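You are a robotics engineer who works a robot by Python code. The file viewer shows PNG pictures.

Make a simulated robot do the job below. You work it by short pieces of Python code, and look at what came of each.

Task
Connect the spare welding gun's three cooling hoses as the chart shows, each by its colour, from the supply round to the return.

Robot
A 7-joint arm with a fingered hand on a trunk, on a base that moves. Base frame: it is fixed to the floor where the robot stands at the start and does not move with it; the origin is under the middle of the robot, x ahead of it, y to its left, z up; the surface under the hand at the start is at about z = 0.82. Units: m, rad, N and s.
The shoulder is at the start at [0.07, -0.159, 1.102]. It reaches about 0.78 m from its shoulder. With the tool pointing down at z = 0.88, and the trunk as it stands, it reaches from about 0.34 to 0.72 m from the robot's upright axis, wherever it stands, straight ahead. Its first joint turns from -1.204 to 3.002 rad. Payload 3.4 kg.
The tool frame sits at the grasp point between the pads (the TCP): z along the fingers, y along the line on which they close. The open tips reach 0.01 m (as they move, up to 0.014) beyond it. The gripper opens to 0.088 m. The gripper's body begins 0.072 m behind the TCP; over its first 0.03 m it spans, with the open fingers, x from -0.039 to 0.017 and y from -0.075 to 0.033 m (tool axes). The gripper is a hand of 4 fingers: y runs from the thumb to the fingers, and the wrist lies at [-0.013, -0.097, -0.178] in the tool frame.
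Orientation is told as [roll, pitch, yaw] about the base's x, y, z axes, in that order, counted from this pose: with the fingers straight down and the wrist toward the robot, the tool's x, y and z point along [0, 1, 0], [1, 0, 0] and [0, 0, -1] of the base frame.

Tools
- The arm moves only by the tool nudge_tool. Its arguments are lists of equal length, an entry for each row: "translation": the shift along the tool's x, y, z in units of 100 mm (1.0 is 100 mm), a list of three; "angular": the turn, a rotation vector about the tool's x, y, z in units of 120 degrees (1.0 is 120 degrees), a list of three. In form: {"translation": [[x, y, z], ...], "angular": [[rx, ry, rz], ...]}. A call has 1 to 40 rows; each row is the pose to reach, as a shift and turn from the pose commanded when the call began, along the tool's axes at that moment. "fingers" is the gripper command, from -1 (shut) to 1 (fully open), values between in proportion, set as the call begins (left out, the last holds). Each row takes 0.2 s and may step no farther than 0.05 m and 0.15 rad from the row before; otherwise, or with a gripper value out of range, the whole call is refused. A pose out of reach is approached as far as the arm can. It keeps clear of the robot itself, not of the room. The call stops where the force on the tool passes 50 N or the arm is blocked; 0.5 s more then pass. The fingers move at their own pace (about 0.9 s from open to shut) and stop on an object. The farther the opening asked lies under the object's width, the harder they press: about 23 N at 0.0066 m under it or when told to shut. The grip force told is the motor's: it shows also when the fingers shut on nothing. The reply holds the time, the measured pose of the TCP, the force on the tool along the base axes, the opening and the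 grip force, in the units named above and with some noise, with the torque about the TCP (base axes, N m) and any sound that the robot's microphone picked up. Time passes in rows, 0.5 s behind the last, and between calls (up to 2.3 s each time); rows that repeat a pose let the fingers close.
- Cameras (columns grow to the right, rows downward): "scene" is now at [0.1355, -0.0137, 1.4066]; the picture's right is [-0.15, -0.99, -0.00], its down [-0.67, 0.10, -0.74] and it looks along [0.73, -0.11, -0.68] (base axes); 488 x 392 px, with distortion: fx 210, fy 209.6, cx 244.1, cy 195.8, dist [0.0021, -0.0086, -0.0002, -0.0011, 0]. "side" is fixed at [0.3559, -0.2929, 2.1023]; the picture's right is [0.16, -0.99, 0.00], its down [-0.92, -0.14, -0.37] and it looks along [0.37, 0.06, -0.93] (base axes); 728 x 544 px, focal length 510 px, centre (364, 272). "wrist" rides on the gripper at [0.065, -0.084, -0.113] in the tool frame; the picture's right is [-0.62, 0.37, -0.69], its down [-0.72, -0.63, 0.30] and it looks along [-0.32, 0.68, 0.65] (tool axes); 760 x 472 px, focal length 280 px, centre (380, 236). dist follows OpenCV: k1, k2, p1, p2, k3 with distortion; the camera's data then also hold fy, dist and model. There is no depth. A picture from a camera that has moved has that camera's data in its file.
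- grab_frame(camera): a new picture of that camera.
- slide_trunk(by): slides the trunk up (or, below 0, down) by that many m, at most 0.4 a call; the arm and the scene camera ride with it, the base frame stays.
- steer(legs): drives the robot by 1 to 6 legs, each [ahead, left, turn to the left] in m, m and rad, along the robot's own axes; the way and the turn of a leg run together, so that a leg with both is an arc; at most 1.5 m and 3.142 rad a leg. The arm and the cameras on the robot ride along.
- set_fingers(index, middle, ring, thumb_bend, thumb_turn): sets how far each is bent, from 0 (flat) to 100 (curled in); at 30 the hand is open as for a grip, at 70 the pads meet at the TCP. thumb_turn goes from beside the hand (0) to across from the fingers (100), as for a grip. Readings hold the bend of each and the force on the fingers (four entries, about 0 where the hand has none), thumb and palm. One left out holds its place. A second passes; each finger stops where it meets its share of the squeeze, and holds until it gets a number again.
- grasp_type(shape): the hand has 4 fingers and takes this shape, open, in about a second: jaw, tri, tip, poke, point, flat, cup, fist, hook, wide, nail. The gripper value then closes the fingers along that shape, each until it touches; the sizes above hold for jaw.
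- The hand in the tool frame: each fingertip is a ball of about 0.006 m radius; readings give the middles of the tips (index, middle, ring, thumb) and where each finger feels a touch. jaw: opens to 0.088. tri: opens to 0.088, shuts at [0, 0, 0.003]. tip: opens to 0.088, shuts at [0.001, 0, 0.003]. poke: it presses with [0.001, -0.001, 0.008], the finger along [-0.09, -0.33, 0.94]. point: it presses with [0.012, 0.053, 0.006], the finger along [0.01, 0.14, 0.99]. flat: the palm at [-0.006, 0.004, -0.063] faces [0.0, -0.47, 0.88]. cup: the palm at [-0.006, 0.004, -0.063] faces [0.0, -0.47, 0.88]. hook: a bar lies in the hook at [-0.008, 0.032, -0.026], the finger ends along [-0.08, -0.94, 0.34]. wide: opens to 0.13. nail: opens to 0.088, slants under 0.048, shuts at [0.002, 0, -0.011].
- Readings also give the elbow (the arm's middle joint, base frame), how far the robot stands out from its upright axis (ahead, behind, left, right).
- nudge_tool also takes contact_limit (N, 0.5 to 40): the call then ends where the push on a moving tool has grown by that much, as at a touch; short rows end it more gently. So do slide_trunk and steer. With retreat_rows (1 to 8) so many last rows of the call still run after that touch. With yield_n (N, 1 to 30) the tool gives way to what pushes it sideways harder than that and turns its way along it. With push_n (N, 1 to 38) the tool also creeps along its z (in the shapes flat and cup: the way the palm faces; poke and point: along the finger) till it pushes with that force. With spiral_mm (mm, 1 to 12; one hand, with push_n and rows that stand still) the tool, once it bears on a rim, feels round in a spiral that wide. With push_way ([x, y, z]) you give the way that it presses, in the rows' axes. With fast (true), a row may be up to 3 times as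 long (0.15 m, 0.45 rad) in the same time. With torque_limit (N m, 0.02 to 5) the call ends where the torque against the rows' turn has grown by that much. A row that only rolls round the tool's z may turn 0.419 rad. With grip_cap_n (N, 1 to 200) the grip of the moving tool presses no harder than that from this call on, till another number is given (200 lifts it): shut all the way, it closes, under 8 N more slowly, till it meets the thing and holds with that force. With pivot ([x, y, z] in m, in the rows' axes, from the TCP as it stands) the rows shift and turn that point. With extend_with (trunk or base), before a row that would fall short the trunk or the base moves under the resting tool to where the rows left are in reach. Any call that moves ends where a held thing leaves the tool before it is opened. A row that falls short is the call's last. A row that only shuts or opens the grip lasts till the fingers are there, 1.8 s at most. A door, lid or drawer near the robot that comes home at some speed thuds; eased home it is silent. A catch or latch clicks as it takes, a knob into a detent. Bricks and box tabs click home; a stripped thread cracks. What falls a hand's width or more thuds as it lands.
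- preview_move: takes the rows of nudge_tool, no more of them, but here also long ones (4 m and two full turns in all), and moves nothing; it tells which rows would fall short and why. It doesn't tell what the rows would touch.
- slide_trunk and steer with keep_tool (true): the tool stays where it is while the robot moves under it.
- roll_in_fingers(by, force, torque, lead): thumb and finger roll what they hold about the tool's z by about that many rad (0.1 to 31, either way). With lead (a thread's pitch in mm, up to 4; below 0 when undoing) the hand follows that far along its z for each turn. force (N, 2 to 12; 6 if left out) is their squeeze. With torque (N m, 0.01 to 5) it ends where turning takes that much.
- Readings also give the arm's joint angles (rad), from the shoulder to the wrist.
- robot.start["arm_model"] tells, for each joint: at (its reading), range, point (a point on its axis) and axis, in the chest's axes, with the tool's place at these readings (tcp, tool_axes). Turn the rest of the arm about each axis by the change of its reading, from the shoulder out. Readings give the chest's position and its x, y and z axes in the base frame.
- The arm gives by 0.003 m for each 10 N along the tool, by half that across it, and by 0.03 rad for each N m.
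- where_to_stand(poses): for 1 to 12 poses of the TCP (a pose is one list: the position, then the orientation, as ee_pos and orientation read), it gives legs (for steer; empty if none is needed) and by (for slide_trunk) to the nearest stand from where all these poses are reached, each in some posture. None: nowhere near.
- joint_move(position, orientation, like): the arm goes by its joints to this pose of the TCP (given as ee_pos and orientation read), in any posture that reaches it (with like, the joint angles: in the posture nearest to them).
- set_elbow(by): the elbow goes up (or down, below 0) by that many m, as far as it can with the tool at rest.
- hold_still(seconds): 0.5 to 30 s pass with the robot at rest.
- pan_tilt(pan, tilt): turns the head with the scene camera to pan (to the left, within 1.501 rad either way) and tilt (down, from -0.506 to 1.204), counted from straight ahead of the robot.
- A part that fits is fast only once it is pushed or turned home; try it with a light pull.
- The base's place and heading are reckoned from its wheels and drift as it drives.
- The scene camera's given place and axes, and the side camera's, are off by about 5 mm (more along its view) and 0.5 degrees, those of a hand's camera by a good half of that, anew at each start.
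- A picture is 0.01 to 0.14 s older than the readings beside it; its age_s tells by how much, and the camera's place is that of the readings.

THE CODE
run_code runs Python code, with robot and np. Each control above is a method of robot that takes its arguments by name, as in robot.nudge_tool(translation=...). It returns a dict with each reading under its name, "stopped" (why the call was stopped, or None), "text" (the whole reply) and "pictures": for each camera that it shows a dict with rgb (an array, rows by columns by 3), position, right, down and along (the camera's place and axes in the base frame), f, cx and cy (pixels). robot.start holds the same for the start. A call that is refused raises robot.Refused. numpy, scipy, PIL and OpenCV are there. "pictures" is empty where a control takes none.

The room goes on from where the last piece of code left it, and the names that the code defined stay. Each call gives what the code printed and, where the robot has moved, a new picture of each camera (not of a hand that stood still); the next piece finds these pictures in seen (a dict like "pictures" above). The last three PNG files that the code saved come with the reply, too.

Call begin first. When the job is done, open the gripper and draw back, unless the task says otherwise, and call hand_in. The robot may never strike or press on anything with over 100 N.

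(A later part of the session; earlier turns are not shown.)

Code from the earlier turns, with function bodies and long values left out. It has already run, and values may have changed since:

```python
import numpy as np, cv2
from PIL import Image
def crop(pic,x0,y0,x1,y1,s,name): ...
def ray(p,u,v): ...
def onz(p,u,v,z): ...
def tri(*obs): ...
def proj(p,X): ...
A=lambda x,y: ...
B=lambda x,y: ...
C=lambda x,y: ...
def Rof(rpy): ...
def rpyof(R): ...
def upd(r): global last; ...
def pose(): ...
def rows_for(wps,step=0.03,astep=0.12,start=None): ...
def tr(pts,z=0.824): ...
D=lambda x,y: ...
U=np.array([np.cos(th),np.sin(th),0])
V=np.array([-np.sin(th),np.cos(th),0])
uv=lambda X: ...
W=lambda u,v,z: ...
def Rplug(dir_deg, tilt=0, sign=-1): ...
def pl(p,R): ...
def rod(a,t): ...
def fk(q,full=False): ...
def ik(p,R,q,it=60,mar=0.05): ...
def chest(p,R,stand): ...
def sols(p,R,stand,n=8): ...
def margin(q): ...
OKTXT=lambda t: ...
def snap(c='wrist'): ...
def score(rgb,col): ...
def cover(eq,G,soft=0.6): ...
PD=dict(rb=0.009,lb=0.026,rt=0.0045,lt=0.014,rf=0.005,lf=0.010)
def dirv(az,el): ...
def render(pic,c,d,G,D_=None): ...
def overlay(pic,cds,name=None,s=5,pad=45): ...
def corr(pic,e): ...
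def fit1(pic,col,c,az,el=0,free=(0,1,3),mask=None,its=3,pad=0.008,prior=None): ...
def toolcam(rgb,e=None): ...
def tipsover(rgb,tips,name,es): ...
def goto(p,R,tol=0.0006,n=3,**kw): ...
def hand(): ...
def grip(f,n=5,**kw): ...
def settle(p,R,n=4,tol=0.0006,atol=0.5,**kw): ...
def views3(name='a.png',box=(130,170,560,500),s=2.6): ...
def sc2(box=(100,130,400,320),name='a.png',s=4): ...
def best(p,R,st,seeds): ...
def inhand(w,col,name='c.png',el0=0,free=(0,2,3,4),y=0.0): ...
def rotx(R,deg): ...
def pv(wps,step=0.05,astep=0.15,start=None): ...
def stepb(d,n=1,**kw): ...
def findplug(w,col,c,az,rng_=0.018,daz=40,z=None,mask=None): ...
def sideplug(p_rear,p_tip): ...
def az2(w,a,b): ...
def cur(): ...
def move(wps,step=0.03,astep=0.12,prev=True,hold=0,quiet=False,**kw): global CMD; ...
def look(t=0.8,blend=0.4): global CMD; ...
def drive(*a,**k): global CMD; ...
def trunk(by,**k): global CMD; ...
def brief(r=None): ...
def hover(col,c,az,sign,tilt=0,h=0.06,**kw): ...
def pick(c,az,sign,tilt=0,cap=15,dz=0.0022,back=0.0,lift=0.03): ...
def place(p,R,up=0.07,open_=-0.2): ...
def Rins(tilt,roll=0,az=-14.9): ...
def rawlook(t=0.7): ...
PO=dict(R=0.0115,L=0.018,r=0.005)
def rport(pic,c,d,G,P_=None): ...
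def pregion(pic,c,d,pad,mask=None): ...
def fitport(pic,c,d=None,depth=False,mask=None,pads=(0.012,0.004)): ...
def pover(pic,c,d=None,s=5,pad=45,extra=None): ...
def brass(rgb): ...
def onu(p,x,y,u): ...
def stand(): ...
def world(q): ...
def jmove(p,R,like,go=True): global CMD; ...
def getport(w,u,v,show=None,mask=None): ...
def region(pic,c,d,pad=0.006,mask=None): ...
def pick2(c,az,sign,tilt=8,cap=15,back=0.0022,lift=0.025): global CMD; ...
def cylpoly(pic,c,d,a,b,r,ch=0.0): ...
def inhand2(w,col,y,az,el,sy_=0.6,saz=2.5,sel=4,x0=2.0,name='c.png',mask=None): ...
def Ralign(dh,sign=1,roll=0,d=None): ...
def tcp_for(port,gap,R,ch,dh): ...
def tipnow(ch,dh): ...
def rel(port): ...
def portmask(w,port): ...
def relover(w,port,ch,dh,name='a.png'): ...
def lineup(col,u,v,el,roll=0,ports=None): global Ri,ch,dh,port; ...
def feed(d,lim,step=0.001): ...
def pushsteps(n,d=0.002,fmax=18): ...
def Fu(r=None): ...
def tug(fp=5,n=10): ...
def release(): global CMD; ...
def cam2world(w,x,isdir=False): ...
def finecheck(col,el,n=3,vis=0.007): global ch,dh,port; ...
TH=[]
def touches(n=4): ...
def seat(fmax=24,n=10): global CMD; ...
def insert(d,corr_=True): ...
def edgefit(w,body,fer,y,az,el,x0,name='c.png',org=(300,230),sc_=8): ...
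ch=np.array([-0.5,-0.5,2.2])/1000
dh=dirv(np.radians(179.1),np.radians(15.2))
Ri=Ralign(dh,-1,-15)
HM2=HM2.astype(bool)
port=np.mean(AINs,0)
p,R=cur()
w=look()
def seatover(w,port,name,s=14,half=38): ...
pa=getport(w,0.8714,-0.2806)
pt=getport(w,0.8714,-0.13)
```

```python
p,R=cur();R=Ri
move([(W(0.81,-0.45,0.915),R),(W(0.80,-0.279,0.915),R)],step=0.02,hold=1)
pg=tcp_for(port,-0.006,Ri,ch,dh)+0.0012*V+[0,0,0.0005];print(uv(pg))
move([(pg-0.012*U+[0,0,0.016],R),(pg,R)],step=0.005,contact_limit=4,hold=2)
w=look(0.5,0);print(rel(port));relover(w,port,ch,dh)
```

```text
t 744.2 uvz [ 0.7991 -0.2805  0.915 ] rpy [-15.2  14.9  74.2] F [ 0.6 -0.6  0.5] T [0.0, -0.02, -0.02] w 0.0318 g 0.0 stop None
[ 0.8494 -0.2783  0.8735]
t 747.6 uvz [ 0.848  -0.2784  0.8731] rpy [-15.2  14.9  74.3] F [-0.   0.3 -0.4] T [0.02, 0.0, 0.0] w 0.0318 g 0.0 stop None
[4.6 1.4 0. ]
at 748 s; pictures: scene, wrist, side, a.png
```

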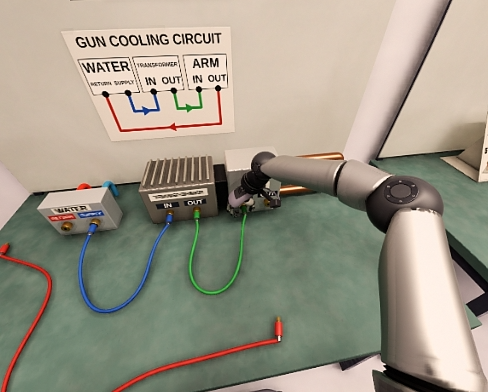

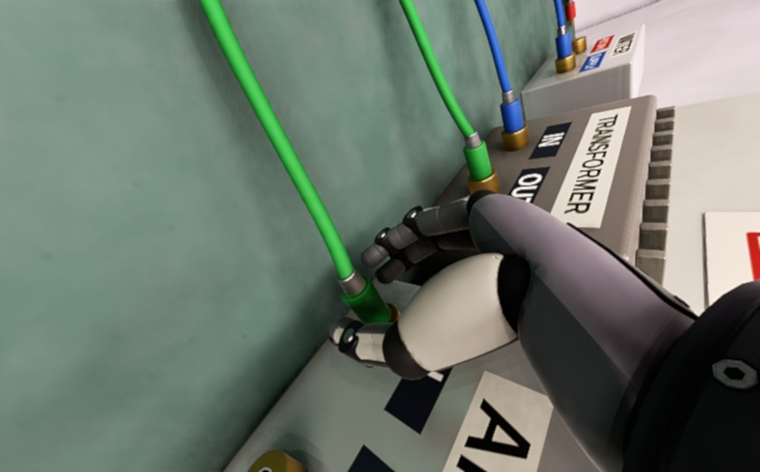

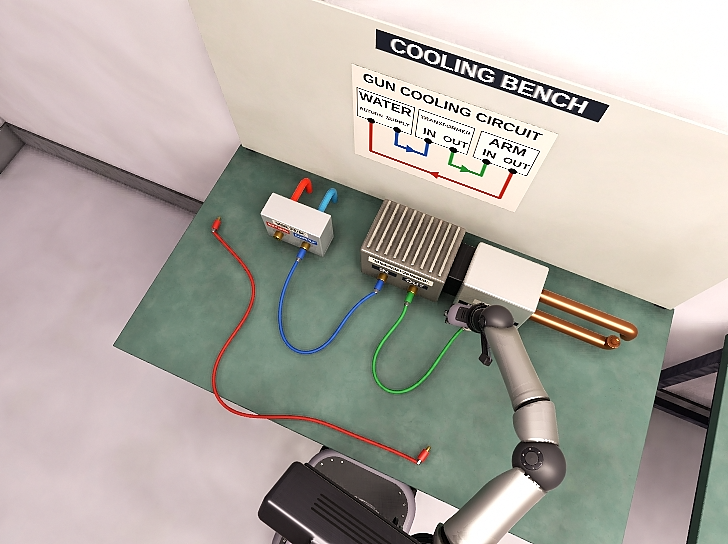

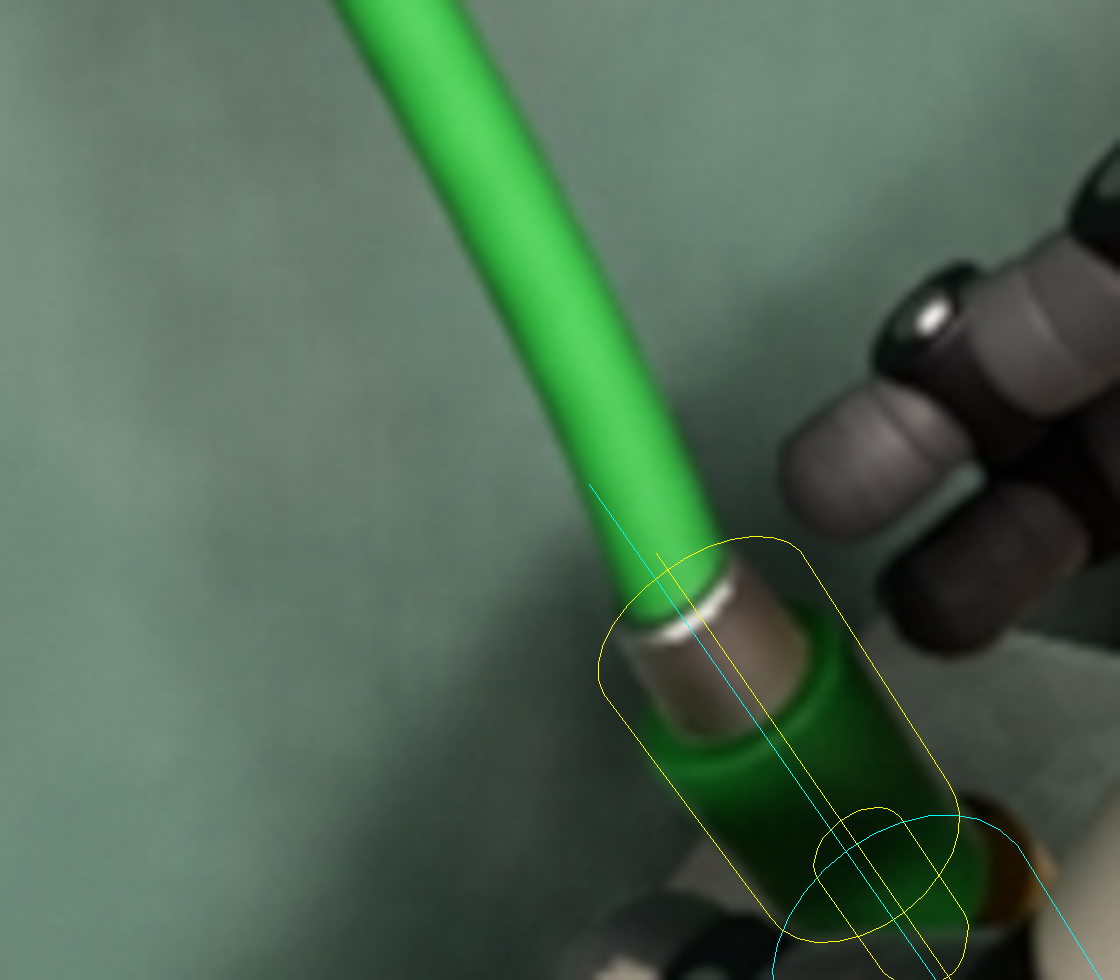

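```python
p,R=cur();move([(p+0.001*U,R)],hold=1,prev=False,quiet=True)
CMD=None
grip(-1,5,grip_cap_n=14);hand()
ok=seat(fmax=21,n=10)
w=look(0.5,0);relover(w,port,ch,dh)
```

```text
t 750.8 uvz [ 0.8498 -0.2779  0.8732] rpy [-15.2  14.8  74.2] F [0.  0.7 0.3] T [-0.02, -0.05, -0.03] w 0.0108 g 14.0 stop None
tips [[0.0084, 0.0097, 0.0031], [-0.0054, 0.0117, 0.0029], [-0.021, -0.0064, -0.0511], [0.0005, -0.0124, 0.0022]] ff [6.1, 7.9, 0.0, 0.0, 12.9, 0.0] touch [[0.0078, 0.007, 0.0038], [-0.0055, 0.0077, 0.0049], None, [0.0001, -0.0096, 0.0034]] q [1.974, 0.475, 0.909, 1.286, -0.824, -0.859, -1.194]
0 rel [6.1 1.1 0.3] F [-2.4  1.2  0.2] T [-0.02, 0.02, 0.02] w 0.0105 g 14.2 None None
1 rel [ 6.3  2.5 -0.6] F [-7.3  2.8 -0.2] T [0.02, 0.08, 0.12] w 0.0106 g 22.5 None None
2 rel [7.  3.5 0.4] F [-9.   2.   0.2] T [0.0, 0.04, 0.09] w 0.0103 g 22.1 None None
3 rel [8.4 0.5 1.8] F [-7.7  1.   2. ] T [0.0, -0.01, 0.03] w 0.0097 g 22.0 None None
4 rel [8.4 2.1 0.8] F [-13.7   0.6   0.8] T [-0.01, -0.01, 0.01] w 0.0096 g 21.6 None None
5 rel [10.1  1.7  1. ] F [-14.8   0.5   0.9] T [0.0, -0.03, -0.06] w 0.0097 g 22.4 None None
6 rel [10.8  2.3  1.1] F [-17.8   0.5   0.6] T [0.06, 0.02, -0.01] w 0.0096 g 21.6 None None
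7 rel [13.   2.7  1.6] F [-18.2   1.7   0.4] T [0.01, 0.06, 0.09] w 0.0091 g 22.5 None None
8 rel [14.4  1.5  0.9] F [-19.7   0.7   1.9] T [-0.01, 0.07, 0.08] w 0.009 g 22.0 None None
9 rel [14.9  1.6  0.9] F [-24.3   0.3   0.6] T [-0.02, 0.11, 0.13] w 0.0089 g 21.9 None None
tips [[0.0093, 0.0118, 0.0043], [-0.007, 0.01, 0.003], [-0.021, -0.0028, -0.0546], [0.0046, -0.012, 0.0025]] ff [9.8, 17.6, 0.0, 0.1, 20.9, 0.1] touch [[0.0086, 0.008, 0.0022], [-0.0082, 0.0084, 0.0062], None, [0.0048, -0.0096, 0.0026]] q [1.929, 0.428, 0.934, 1.166, -0.789, -0.922, -1.251]
at 759 s; pictures: scene, wrist, side, a.png
```

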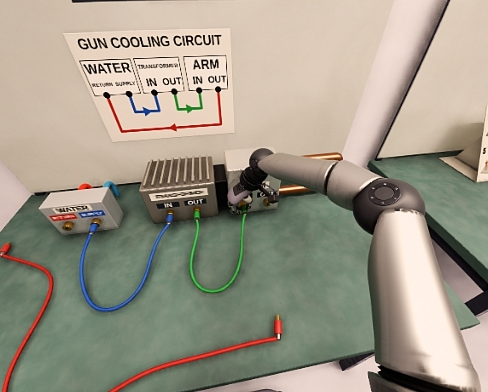

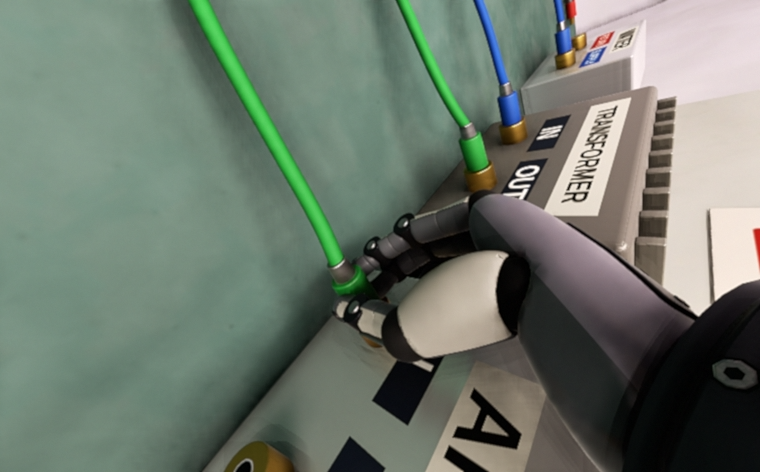

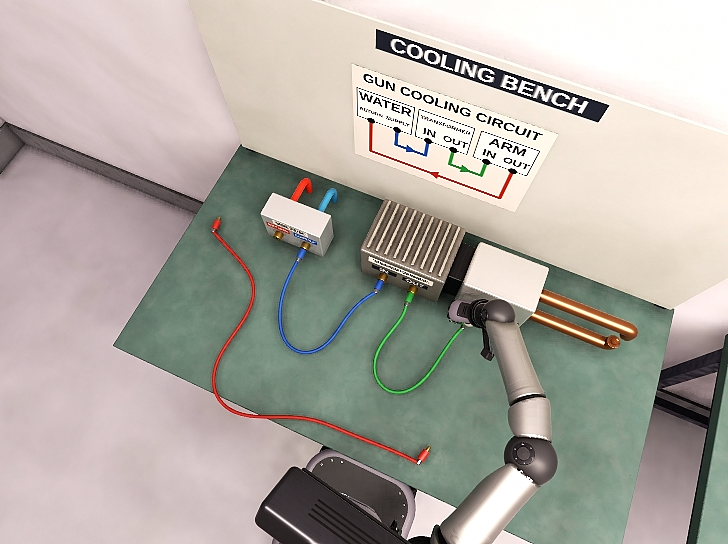

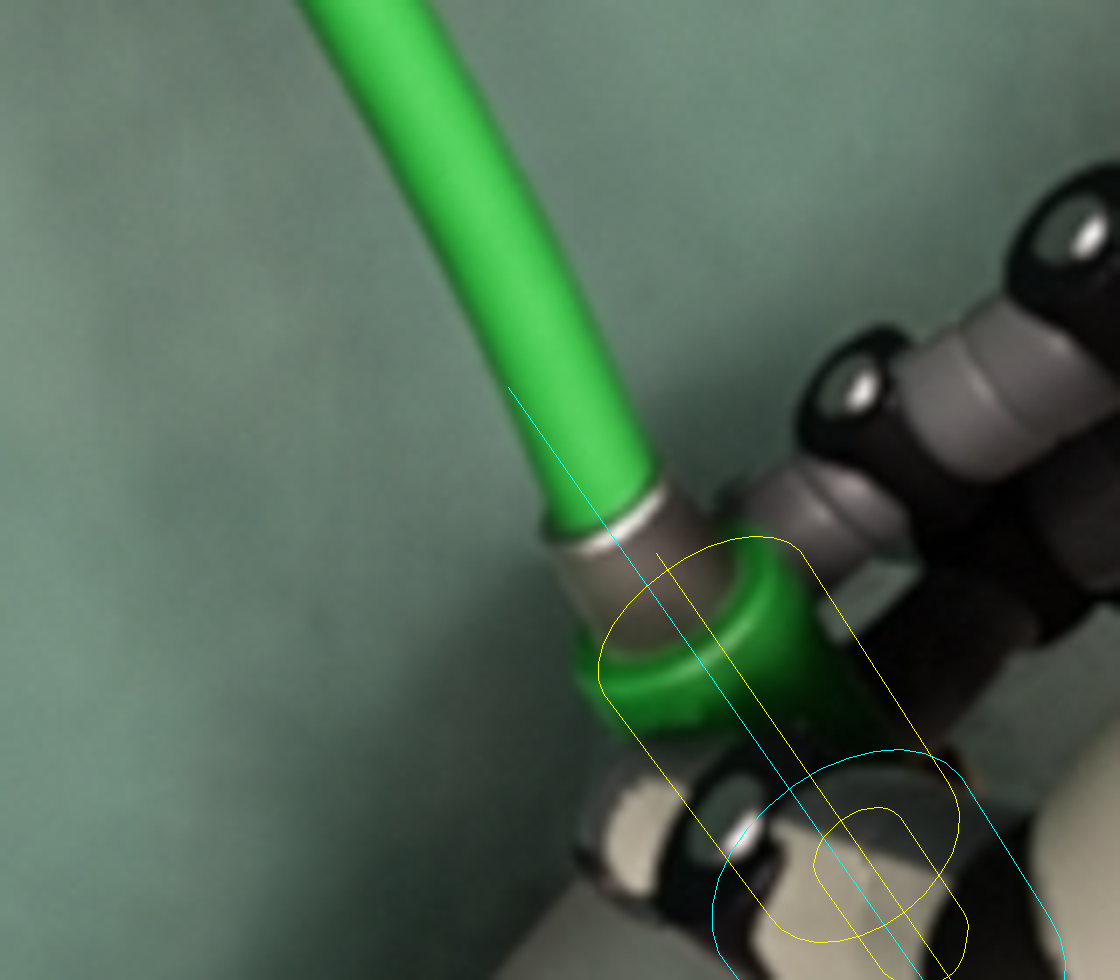

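```python
for i in range(10):
    r=stepb(-0.002*U,2);f=Fu(r)
    if f[0]>-4: break
print(i,f,r.get('heard'))
release()
move([(W(0.81,-0.35,0.915),Ri),(W(0.84,-0.45,0.895),Ri),(W(0.855,-0.455,0.895),Ri)],step=0.012,contact_limit=4,hold=1)
w=look();pa=getport(w,0.8714,-0.2806);seatover(w,pa,'a.png')
```

```text
6 [-0.9195  3.0667  1.7   ] None
t 764.6 uvz [ 0.8559 -0.2789  0.8728] rpy [-15.2  15.   74.2] F [-0.5  1.   0.5] T [0.02, 0.01, 0.03] w 0.0316 g 0.1 stop None
t 767.7 uvz [ 0.8046 -0.2795  0.9133] rpy [-15.2  14.9  74.1] F [0.3 0.7 0. ] T [0.01, 0.02, -0.02] w 0.0316 g 0.1 stop None
t 776.0 uvz [ 0.8554 -0.4553  0.8947] rpy [-15.6  15.   74.3] F [ 0.1 -0.4  0.2] T [0.02, 0.0, 0.04] w 0.0316 g 0.0 stop None
port [ 0.8728 -0.2775  0.8712] 0.282
at 777 s; pictures: scene, wrist, side, a.png
```

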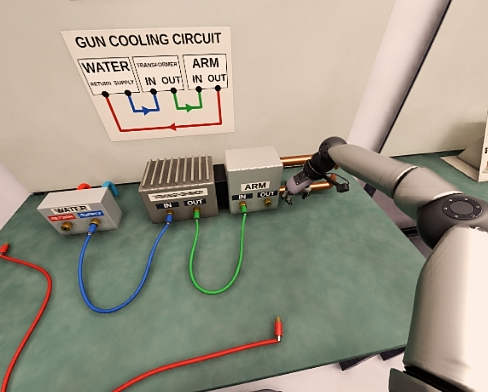

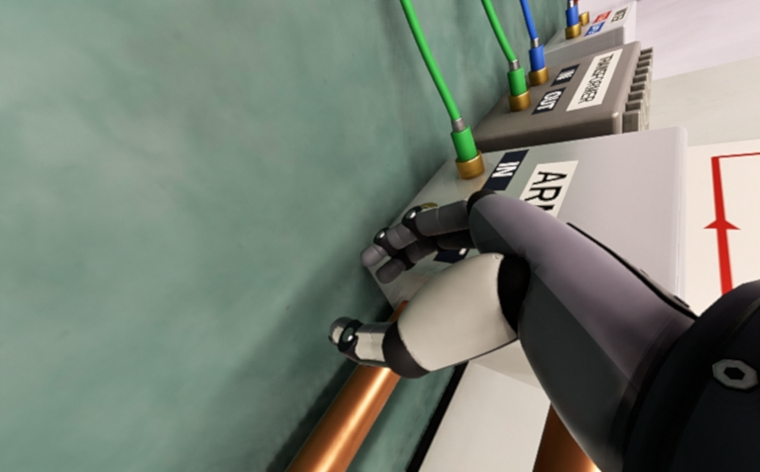

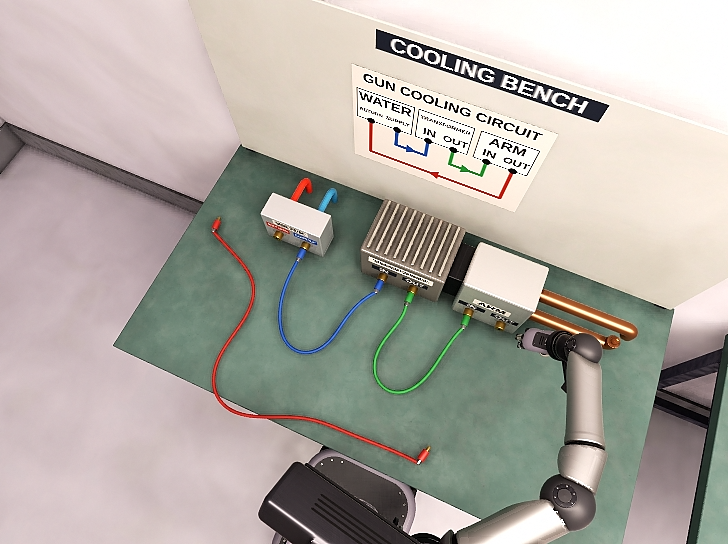

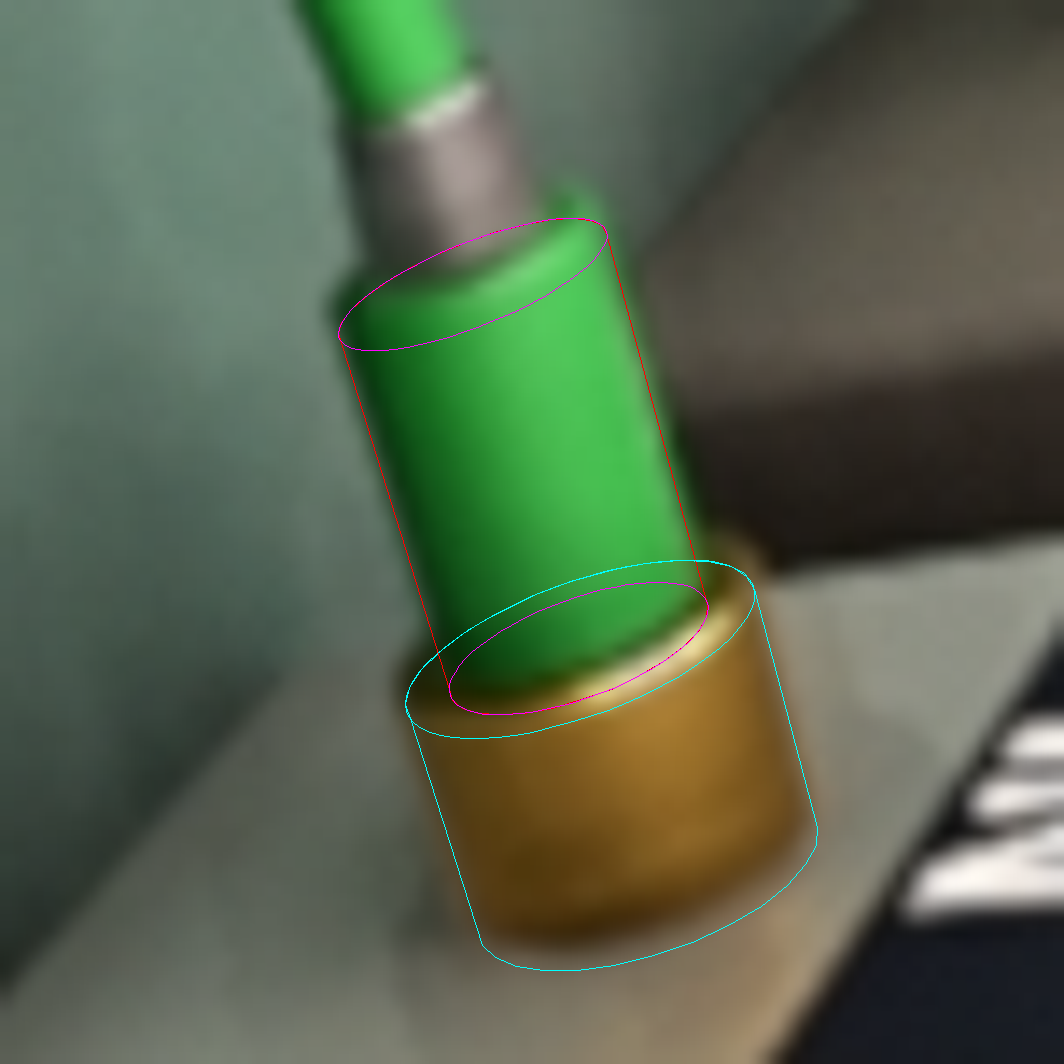

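```python
move([(W(0.81,-0.45,0.915),Ri),(W(0.76,-0.40,0.98),Ri)],step=0.02,hold=1)
drive(0.02,-0.2)
s=snap('side');crop(s,380,420,470,490,10,'a.png')
```

```text
t 779.0 uvz [ 0.759  -0.4011  0.9776] rpy [-15.7  15.   74.2] F [ 0.6 -0.3  0. ] T [-0.01, -0.01, -0.02] w 0.0316 g 0.0 stop None
robot [ 0.0234 -0.1977] -15.126085791453734 None
at 782 s; pictures: scene, wrist, side, a.png
```

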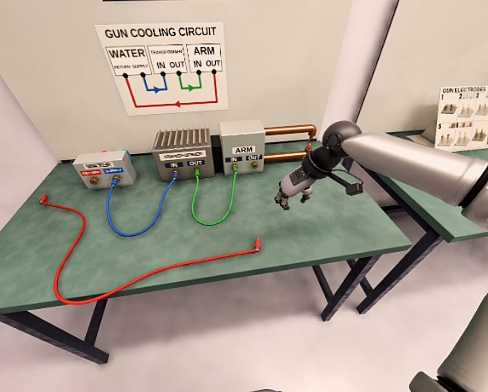

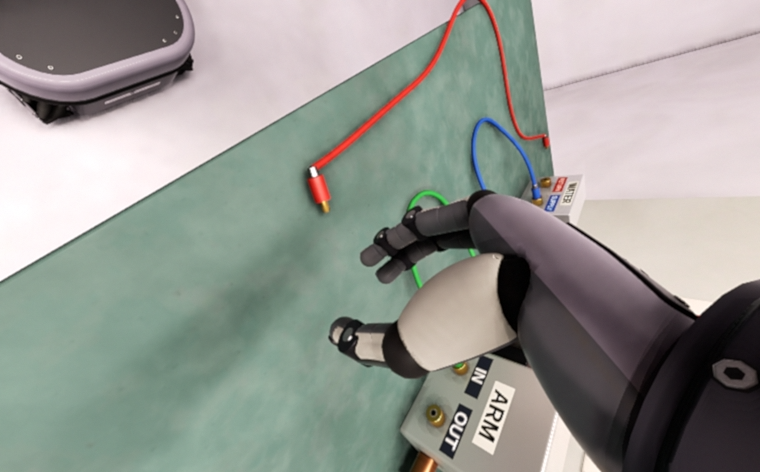

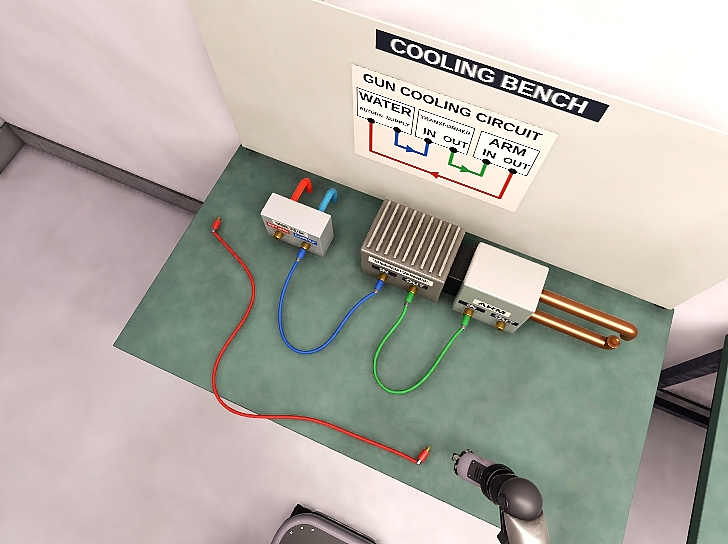

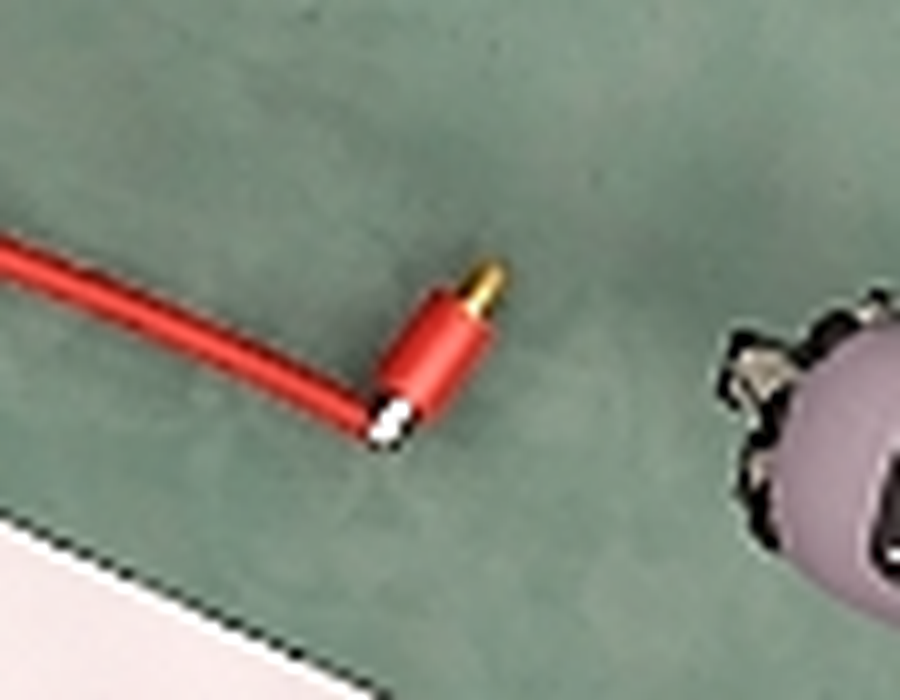

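```python
w=look()
c,az=az2(w,(313,171),(326,213));print(uv(c),az)
c,az=findplug(w,'r',c,az)
R=Rplug(az,13,-1)
print(pv([(c+[0,0,0.06],R),(c,R)],start=cur()))
c,az=hover('r',c,az,-1,tilt=13)
```

```text
[ 0.5214 -0.3031  0.8297] -32.07871701681397
plug r uv [ 0.5216 -0.3025  0.8297] az -29.8 score 1.52 rms 0.127
5 every row is in reach
True
plug r uv [ 0.5213 -0.3033  0.8297] az -30.0 score 1.59 rms 0.115
at 785 s; pictures: scene, wrist, side, b.png
```

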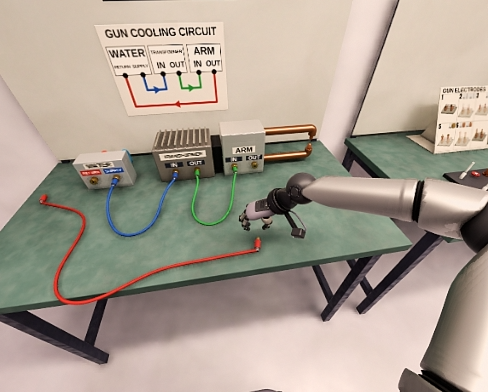

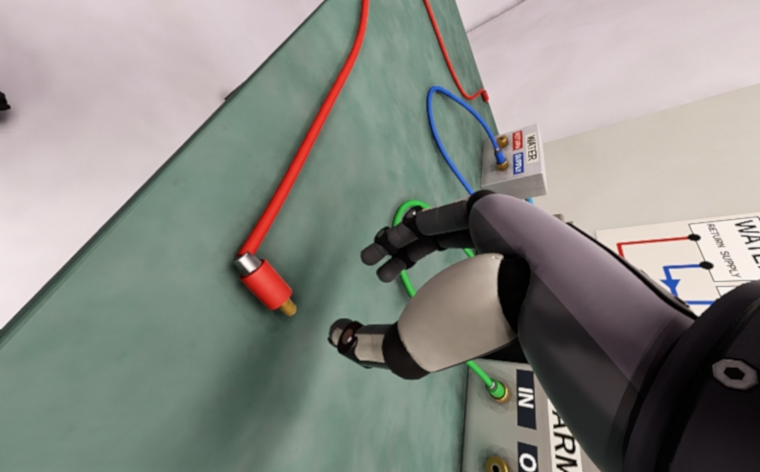

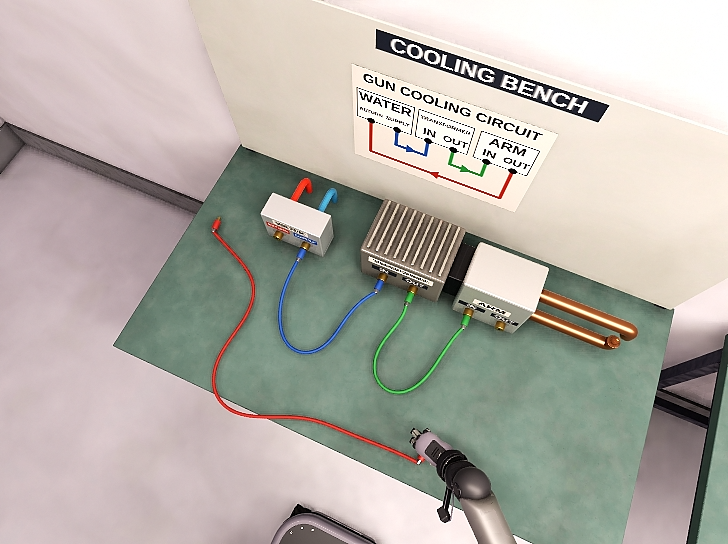

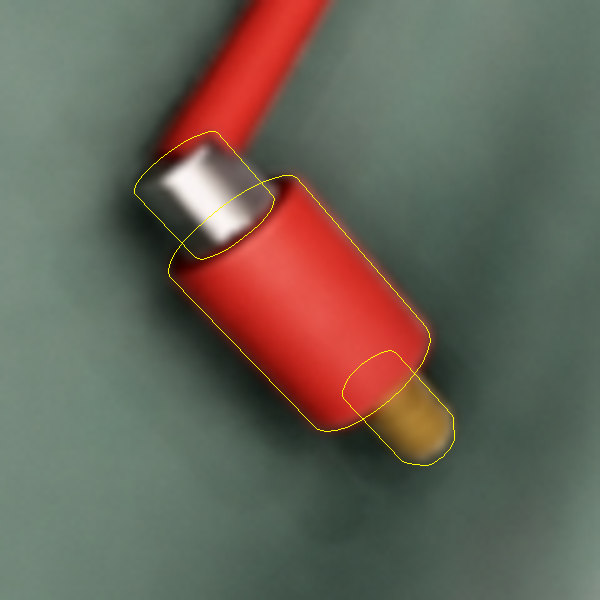

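```python
TH.clear();pick2(c,az,-1,tilt=13,cap=13,back=0.0025)
y,a=touches(5);w=look();crop(w,300,230,430,340,8,'a.png')
```

```text
t 789.5 uvz [ 0.5196 -0.3028  0.8317] rpy [-13.    0.2  59.6] F [ 0.1 -0.1  1.8] T [-0.01, -0.02, -0.01] w 0.0263 g 0.0 stop stopped in row 7: the force on the tool changed by as much as was asked; the commanded pose now lies on the row's line, as far along as the tool got
at [ 1.2 -0.9  2.1] F [0.24, -0.15, 1.86]
t 792.2 uvz [ 0.5185 -0.3028  0.8331] rpy [-13.1   0.   60.2] F [0.1 0.1 1.7] T [0.0, -0.01, 0.01] w 0.0113 g 13.2 stop None
tips [[0.0072, 0.0112, 0.0041], [-0.0084, 0.011, 0.004], [-0.0213, -0.0049, -0.0539], [-0.0008, -0.0127, 0.0023]] ff [8.8, 4.6, 0.1, 0.0, 12.0, 0.1] touch [[0.0077, 0.0087, 0.0049], [-0.008, 0.007, 0.0031], None, [-0.0014, -0.0092, 0.0021]] q [2.121, 0.873, 0.702, 1.909, -1.054, -0.417, -0.796]
t 793.8 uvz [ 0.5192 -0.3027  0.8561] rpy [-13.1   0.   60.2] F [0.6 0.5 0.2] T [0.0, 0.02, 0.01] w 0.0116 g 9.3 stop None
tips [[0.0087, 0.0103, 0.0037], [-0.0073, 0.0116, 0.003], [-0.0204, -0.0043, -0.055], [-0.0003, -0.0135, 0.0016]] ff [5.1, 3.8, 0.0, 0.0, 9.1, 0.1] touch [[0.0068, 0.0065, 0.003], [-0.0059, 0.0071, 0.0042], None, [-0.0003, -0.011, 0.0026]] q [2.182, 0.888, 0.712, 1.923, -1.03, -0.473, -0.787]
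touch [[7.6, 6.8, 3.5], [-6.6, 7.0, 4.0], [0.0, -10.2, 1.8]] y -1.66 az -0.9 n 5
at 797 s; pictures: scene, wrist, side, a.png
```

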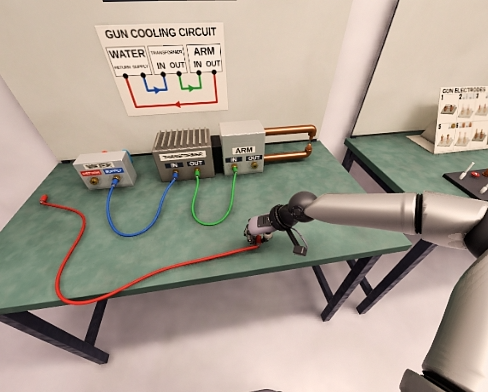

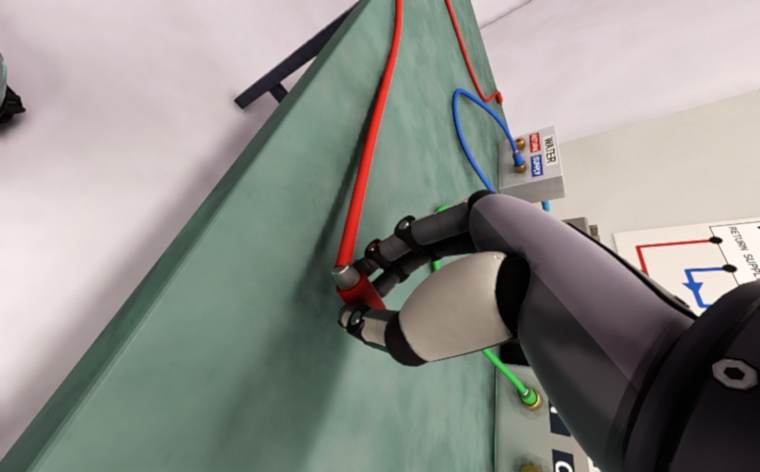

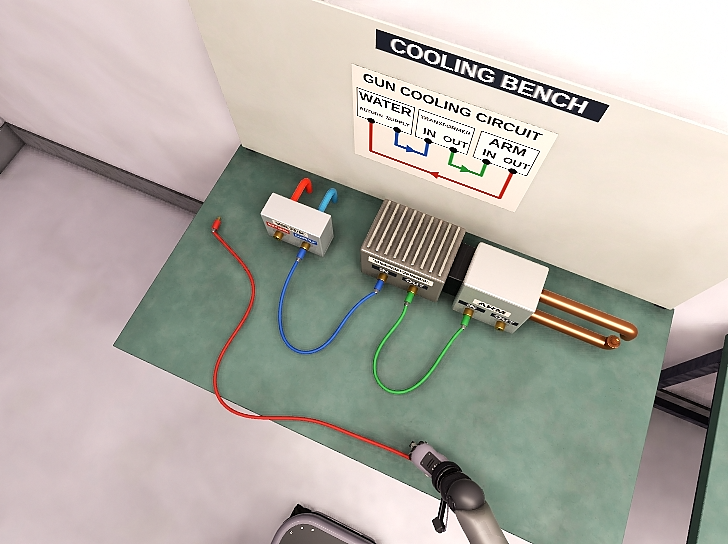

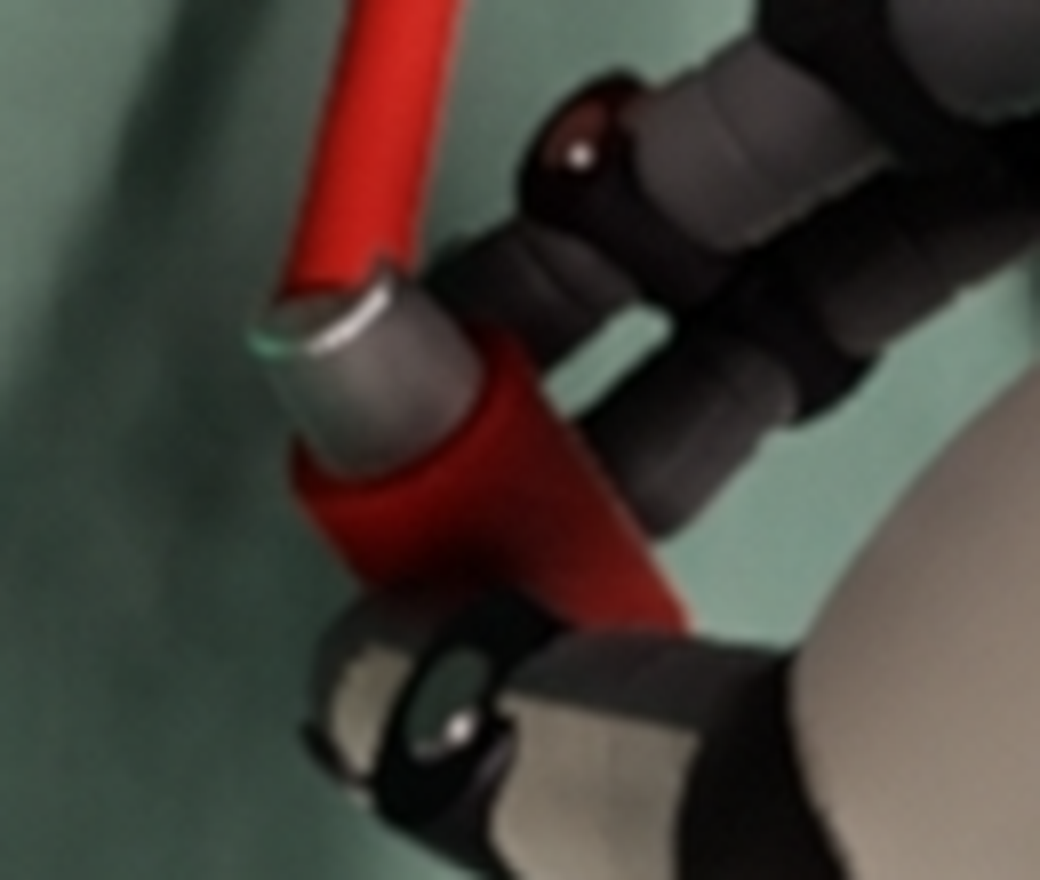

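```python
p,R=cur()
Rn=Ralign(dirv(np.radians(179.1),np.radians(15)),-1,-15)
move([(W(0.54,-0.38,0.87),R),(W(0.57,-0.50,0.875),Rn)],step=0.012,astep=0.05,hold=1);hand()
w=look();crop(w,300,230,430,340,8,'a.png')
```

```text
t 801.2 uvz [ 0.5691 -0.5013  0.8721] rpy [-15.   14.4  74. ] F [-0.   0.5  0.3] T [0.04, 0.0, 0.01] w 0.0113 g 9.2 stop None
tips [[0.0066, 0.011, 0.005], [-0.0065, 0.0111, 0.0044], [-0.0204, -0.0043, -0.055], [-0.0014, -0.0141, 0.002]] ff [5.2, 3.3, 0.0, 0.0, 8.3, 0.1] touch [[0.0069, 0.008, 0.003], [-0.0073, 0.0074, 0.004], None, [0.0, -0.0095, 0.002]] q [2.058, 1.023, 0.862, 1.37, -0.883, -1.066, -1.585]
at 802 s; pictures: scene, wrist, side, a.png
```

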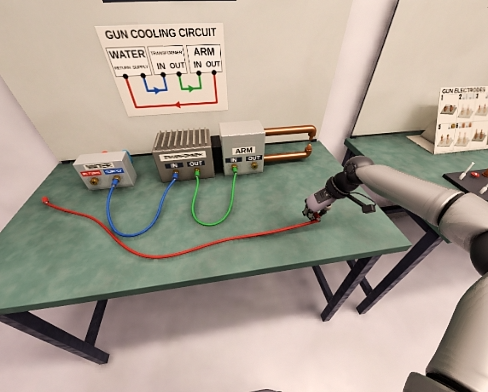

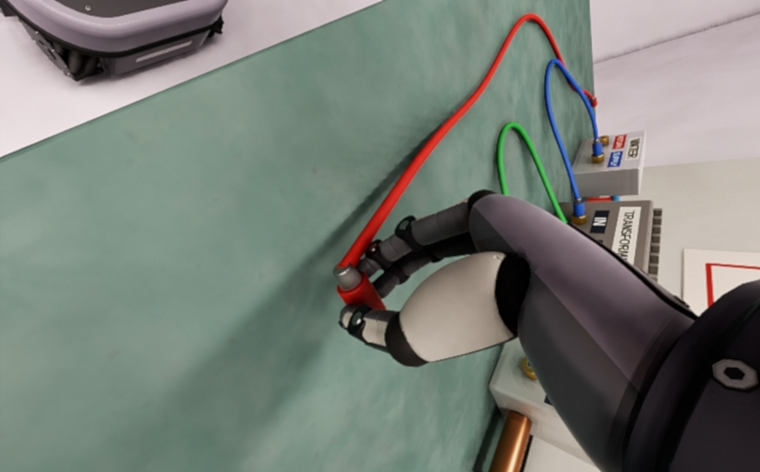

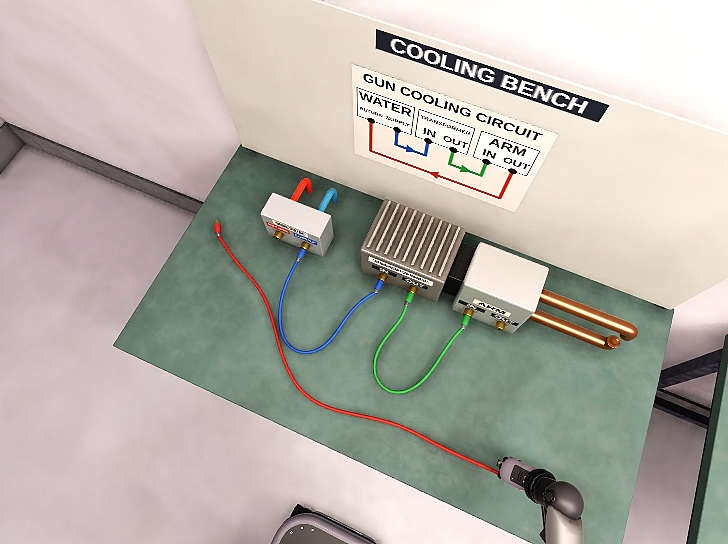

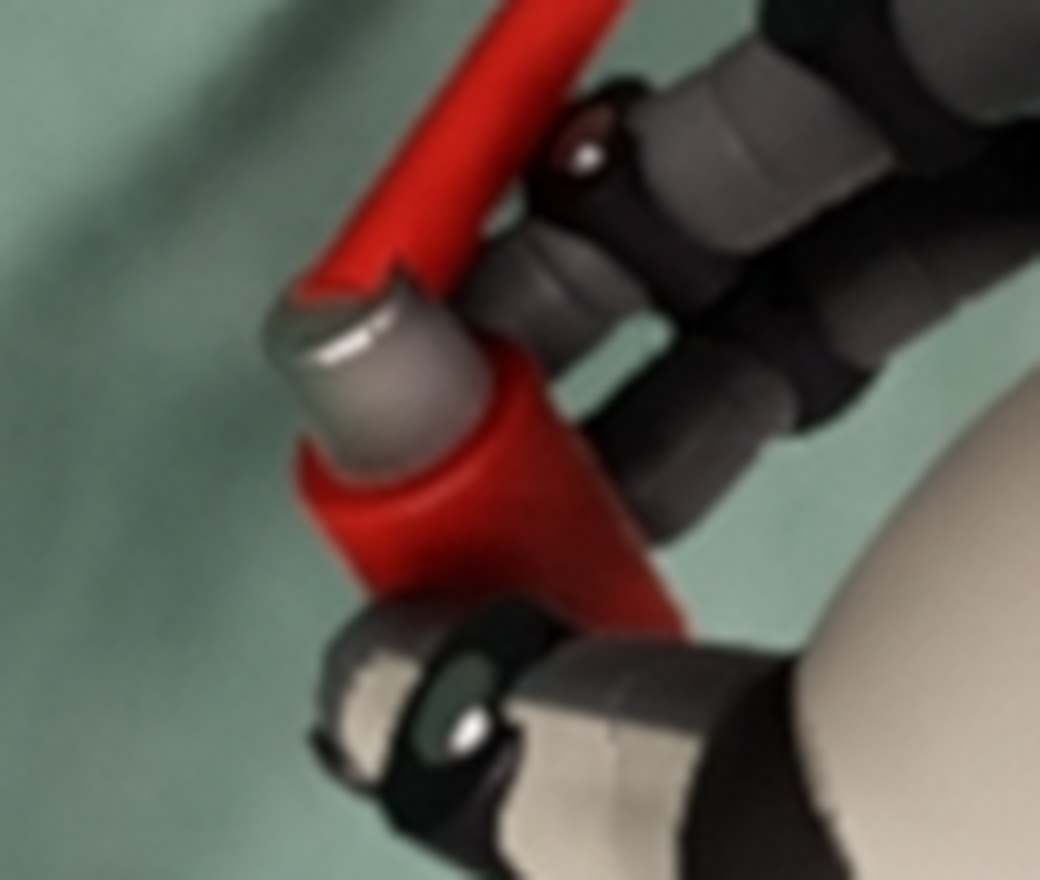

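```python
grip(-1,3,grip_cap_n=13.5);hand()
move([(W(0.565,-0.47,0.885),Rn)],step=0.012,quiet=True)
drive(0.13,-0.21)
p,R=cur();print(uv(p))
move([(W(0.66,-0.41,0.89),Rn)],step=0.012,quiet=True)
drive(0.25,-0.22)
p,R=cur();print(uv(p));hand()
w=look();crop(w,300,230,430,340,8,'a.png')
```

```text
t 802.7 uvz [ 0.5693 -0.5012  0.8725] rpy [-15.   14.6  74. ] F [-0.3 -0.2 -0.1] T [-0.01, 0.01, 0.03] w 0.0114 g 8.8 stop None
tips [[0.0066, 0.011, 0.005], [-0.0079, 0.0115, 0.0016], [-0.0204, -0.0043, -0.055], [-0.0014, -0.0141, 0.002]] ff [5.1, 3.8, 0.0, 0.0, 9.0, 0.1] touch [[0.007, 0.0079, 0.0034], [-0.0068, 0.0068, 0.0052], None, [-0.0014, -0.0099, 0.002]] q [2.059, 1.023, 0.86, 1.37, -0.885, -1.066, -1.583]
robot [ 0.1301 -0.2141] -15.2406773504799 None
[ 0.6693 -0.4843  0.8861]
robot [ 0.251  -0.2163] -14.896902673401405 None
[ 0.7811 -0.4149  0.8875]
tips [[0.0066, 0.011, 0.005], [-0.0079, 0.0115, 0.0016], [-0.0204, -0.0043, -0.055], [-0.0014, -0.0141, 0.002]] ff [5.1, 3.8, 0.1, 0.0, 8.9, 0.1] touch [[0.0074, 0.0073, 0.0024], [-0.0069, 0.008, 0.0047], None, [-0.0004, -0.0107, 0.0023]] q [2.164, 0.915, 0.819, 1.635, -0.951, -0.918, -1.265]
at 811 s; pictures: scene, wrist, side, a.png
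```

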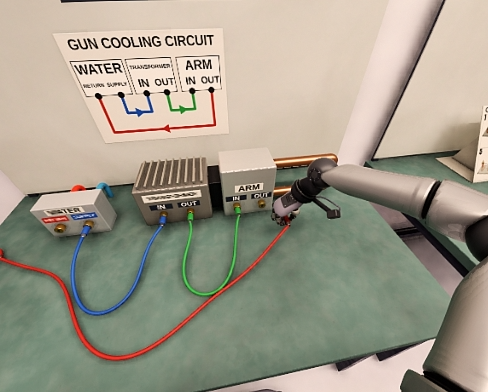

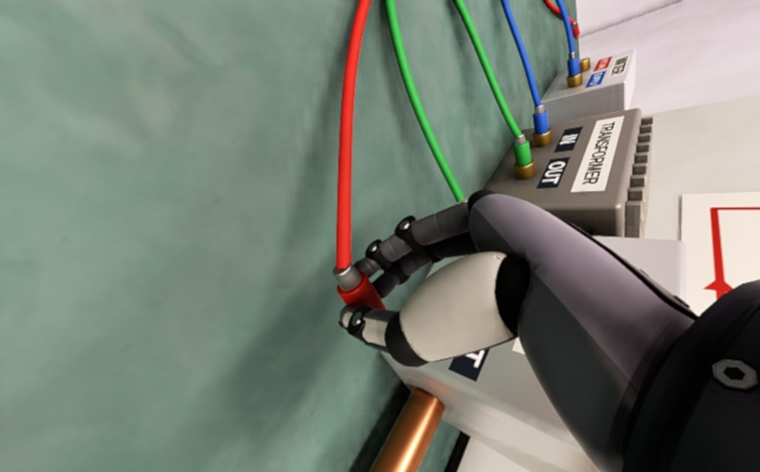

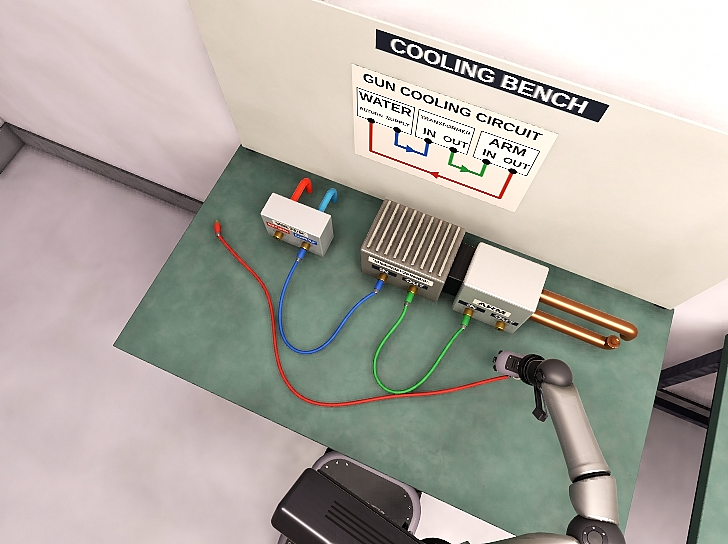

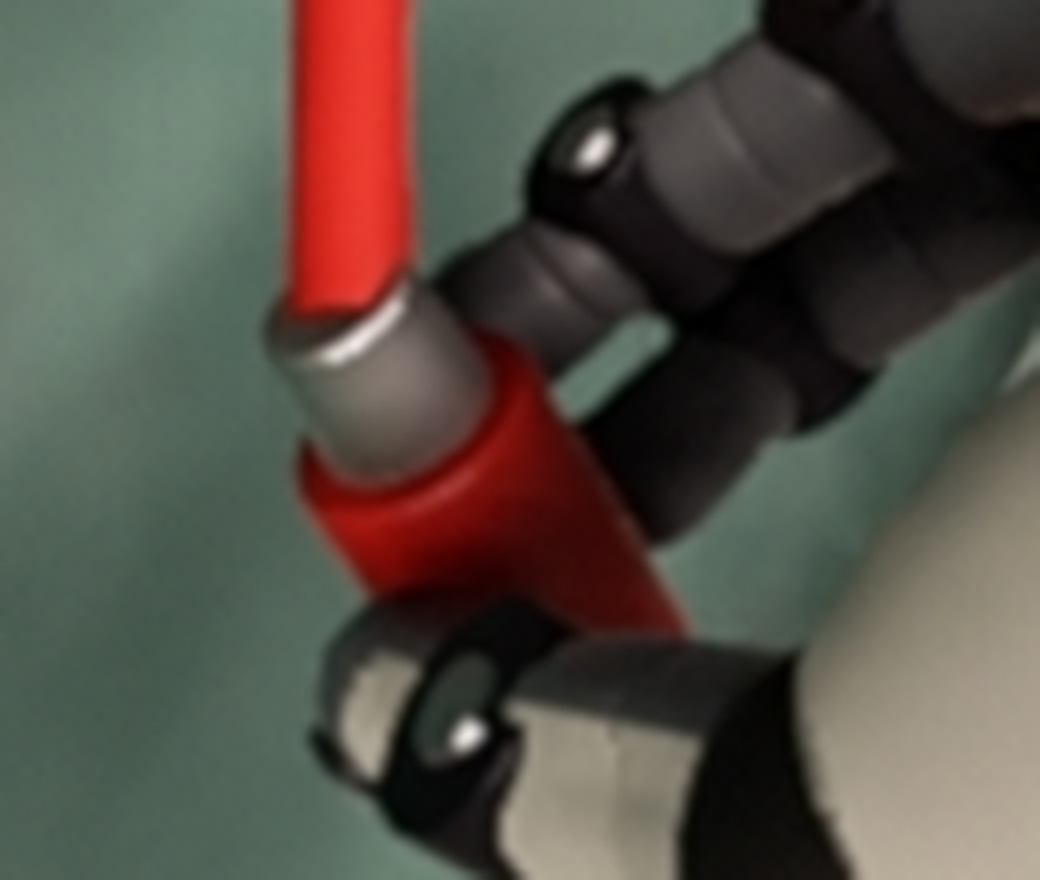

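```python
AOUTs=[]
for P in [W(0.79,-0.345,0.895),W(0.805,-0.335,0.90),W(0.80,-0.32,0.89)]:
    move([(P,Rn)],step=0.012,hold=1,quiet=True)
    w=look();AOUTs.append(getport(w,0.8715,-0.3644,show='b.png',mask=HM2))
TH.clear();y,a=touches(8)
w=look();crop(w,300,230,430,340,8,'a.png')
```

```text
port [ 0.8711 -0.3617  0.8712] 0.149
port [ 0.8713 -0.3616  0.8712] 0.149
port [ 0.874  -0.3615  0.8712] 0.158
touch [[7.0, 7.3, 3.2], [-6.9, 7.0, 5.0], [0.1, -10.1, 2.1]] y -1.48 az 1.1 n 8
at 821 s; pictures: scene, wrist, side, b.png, a.png
```

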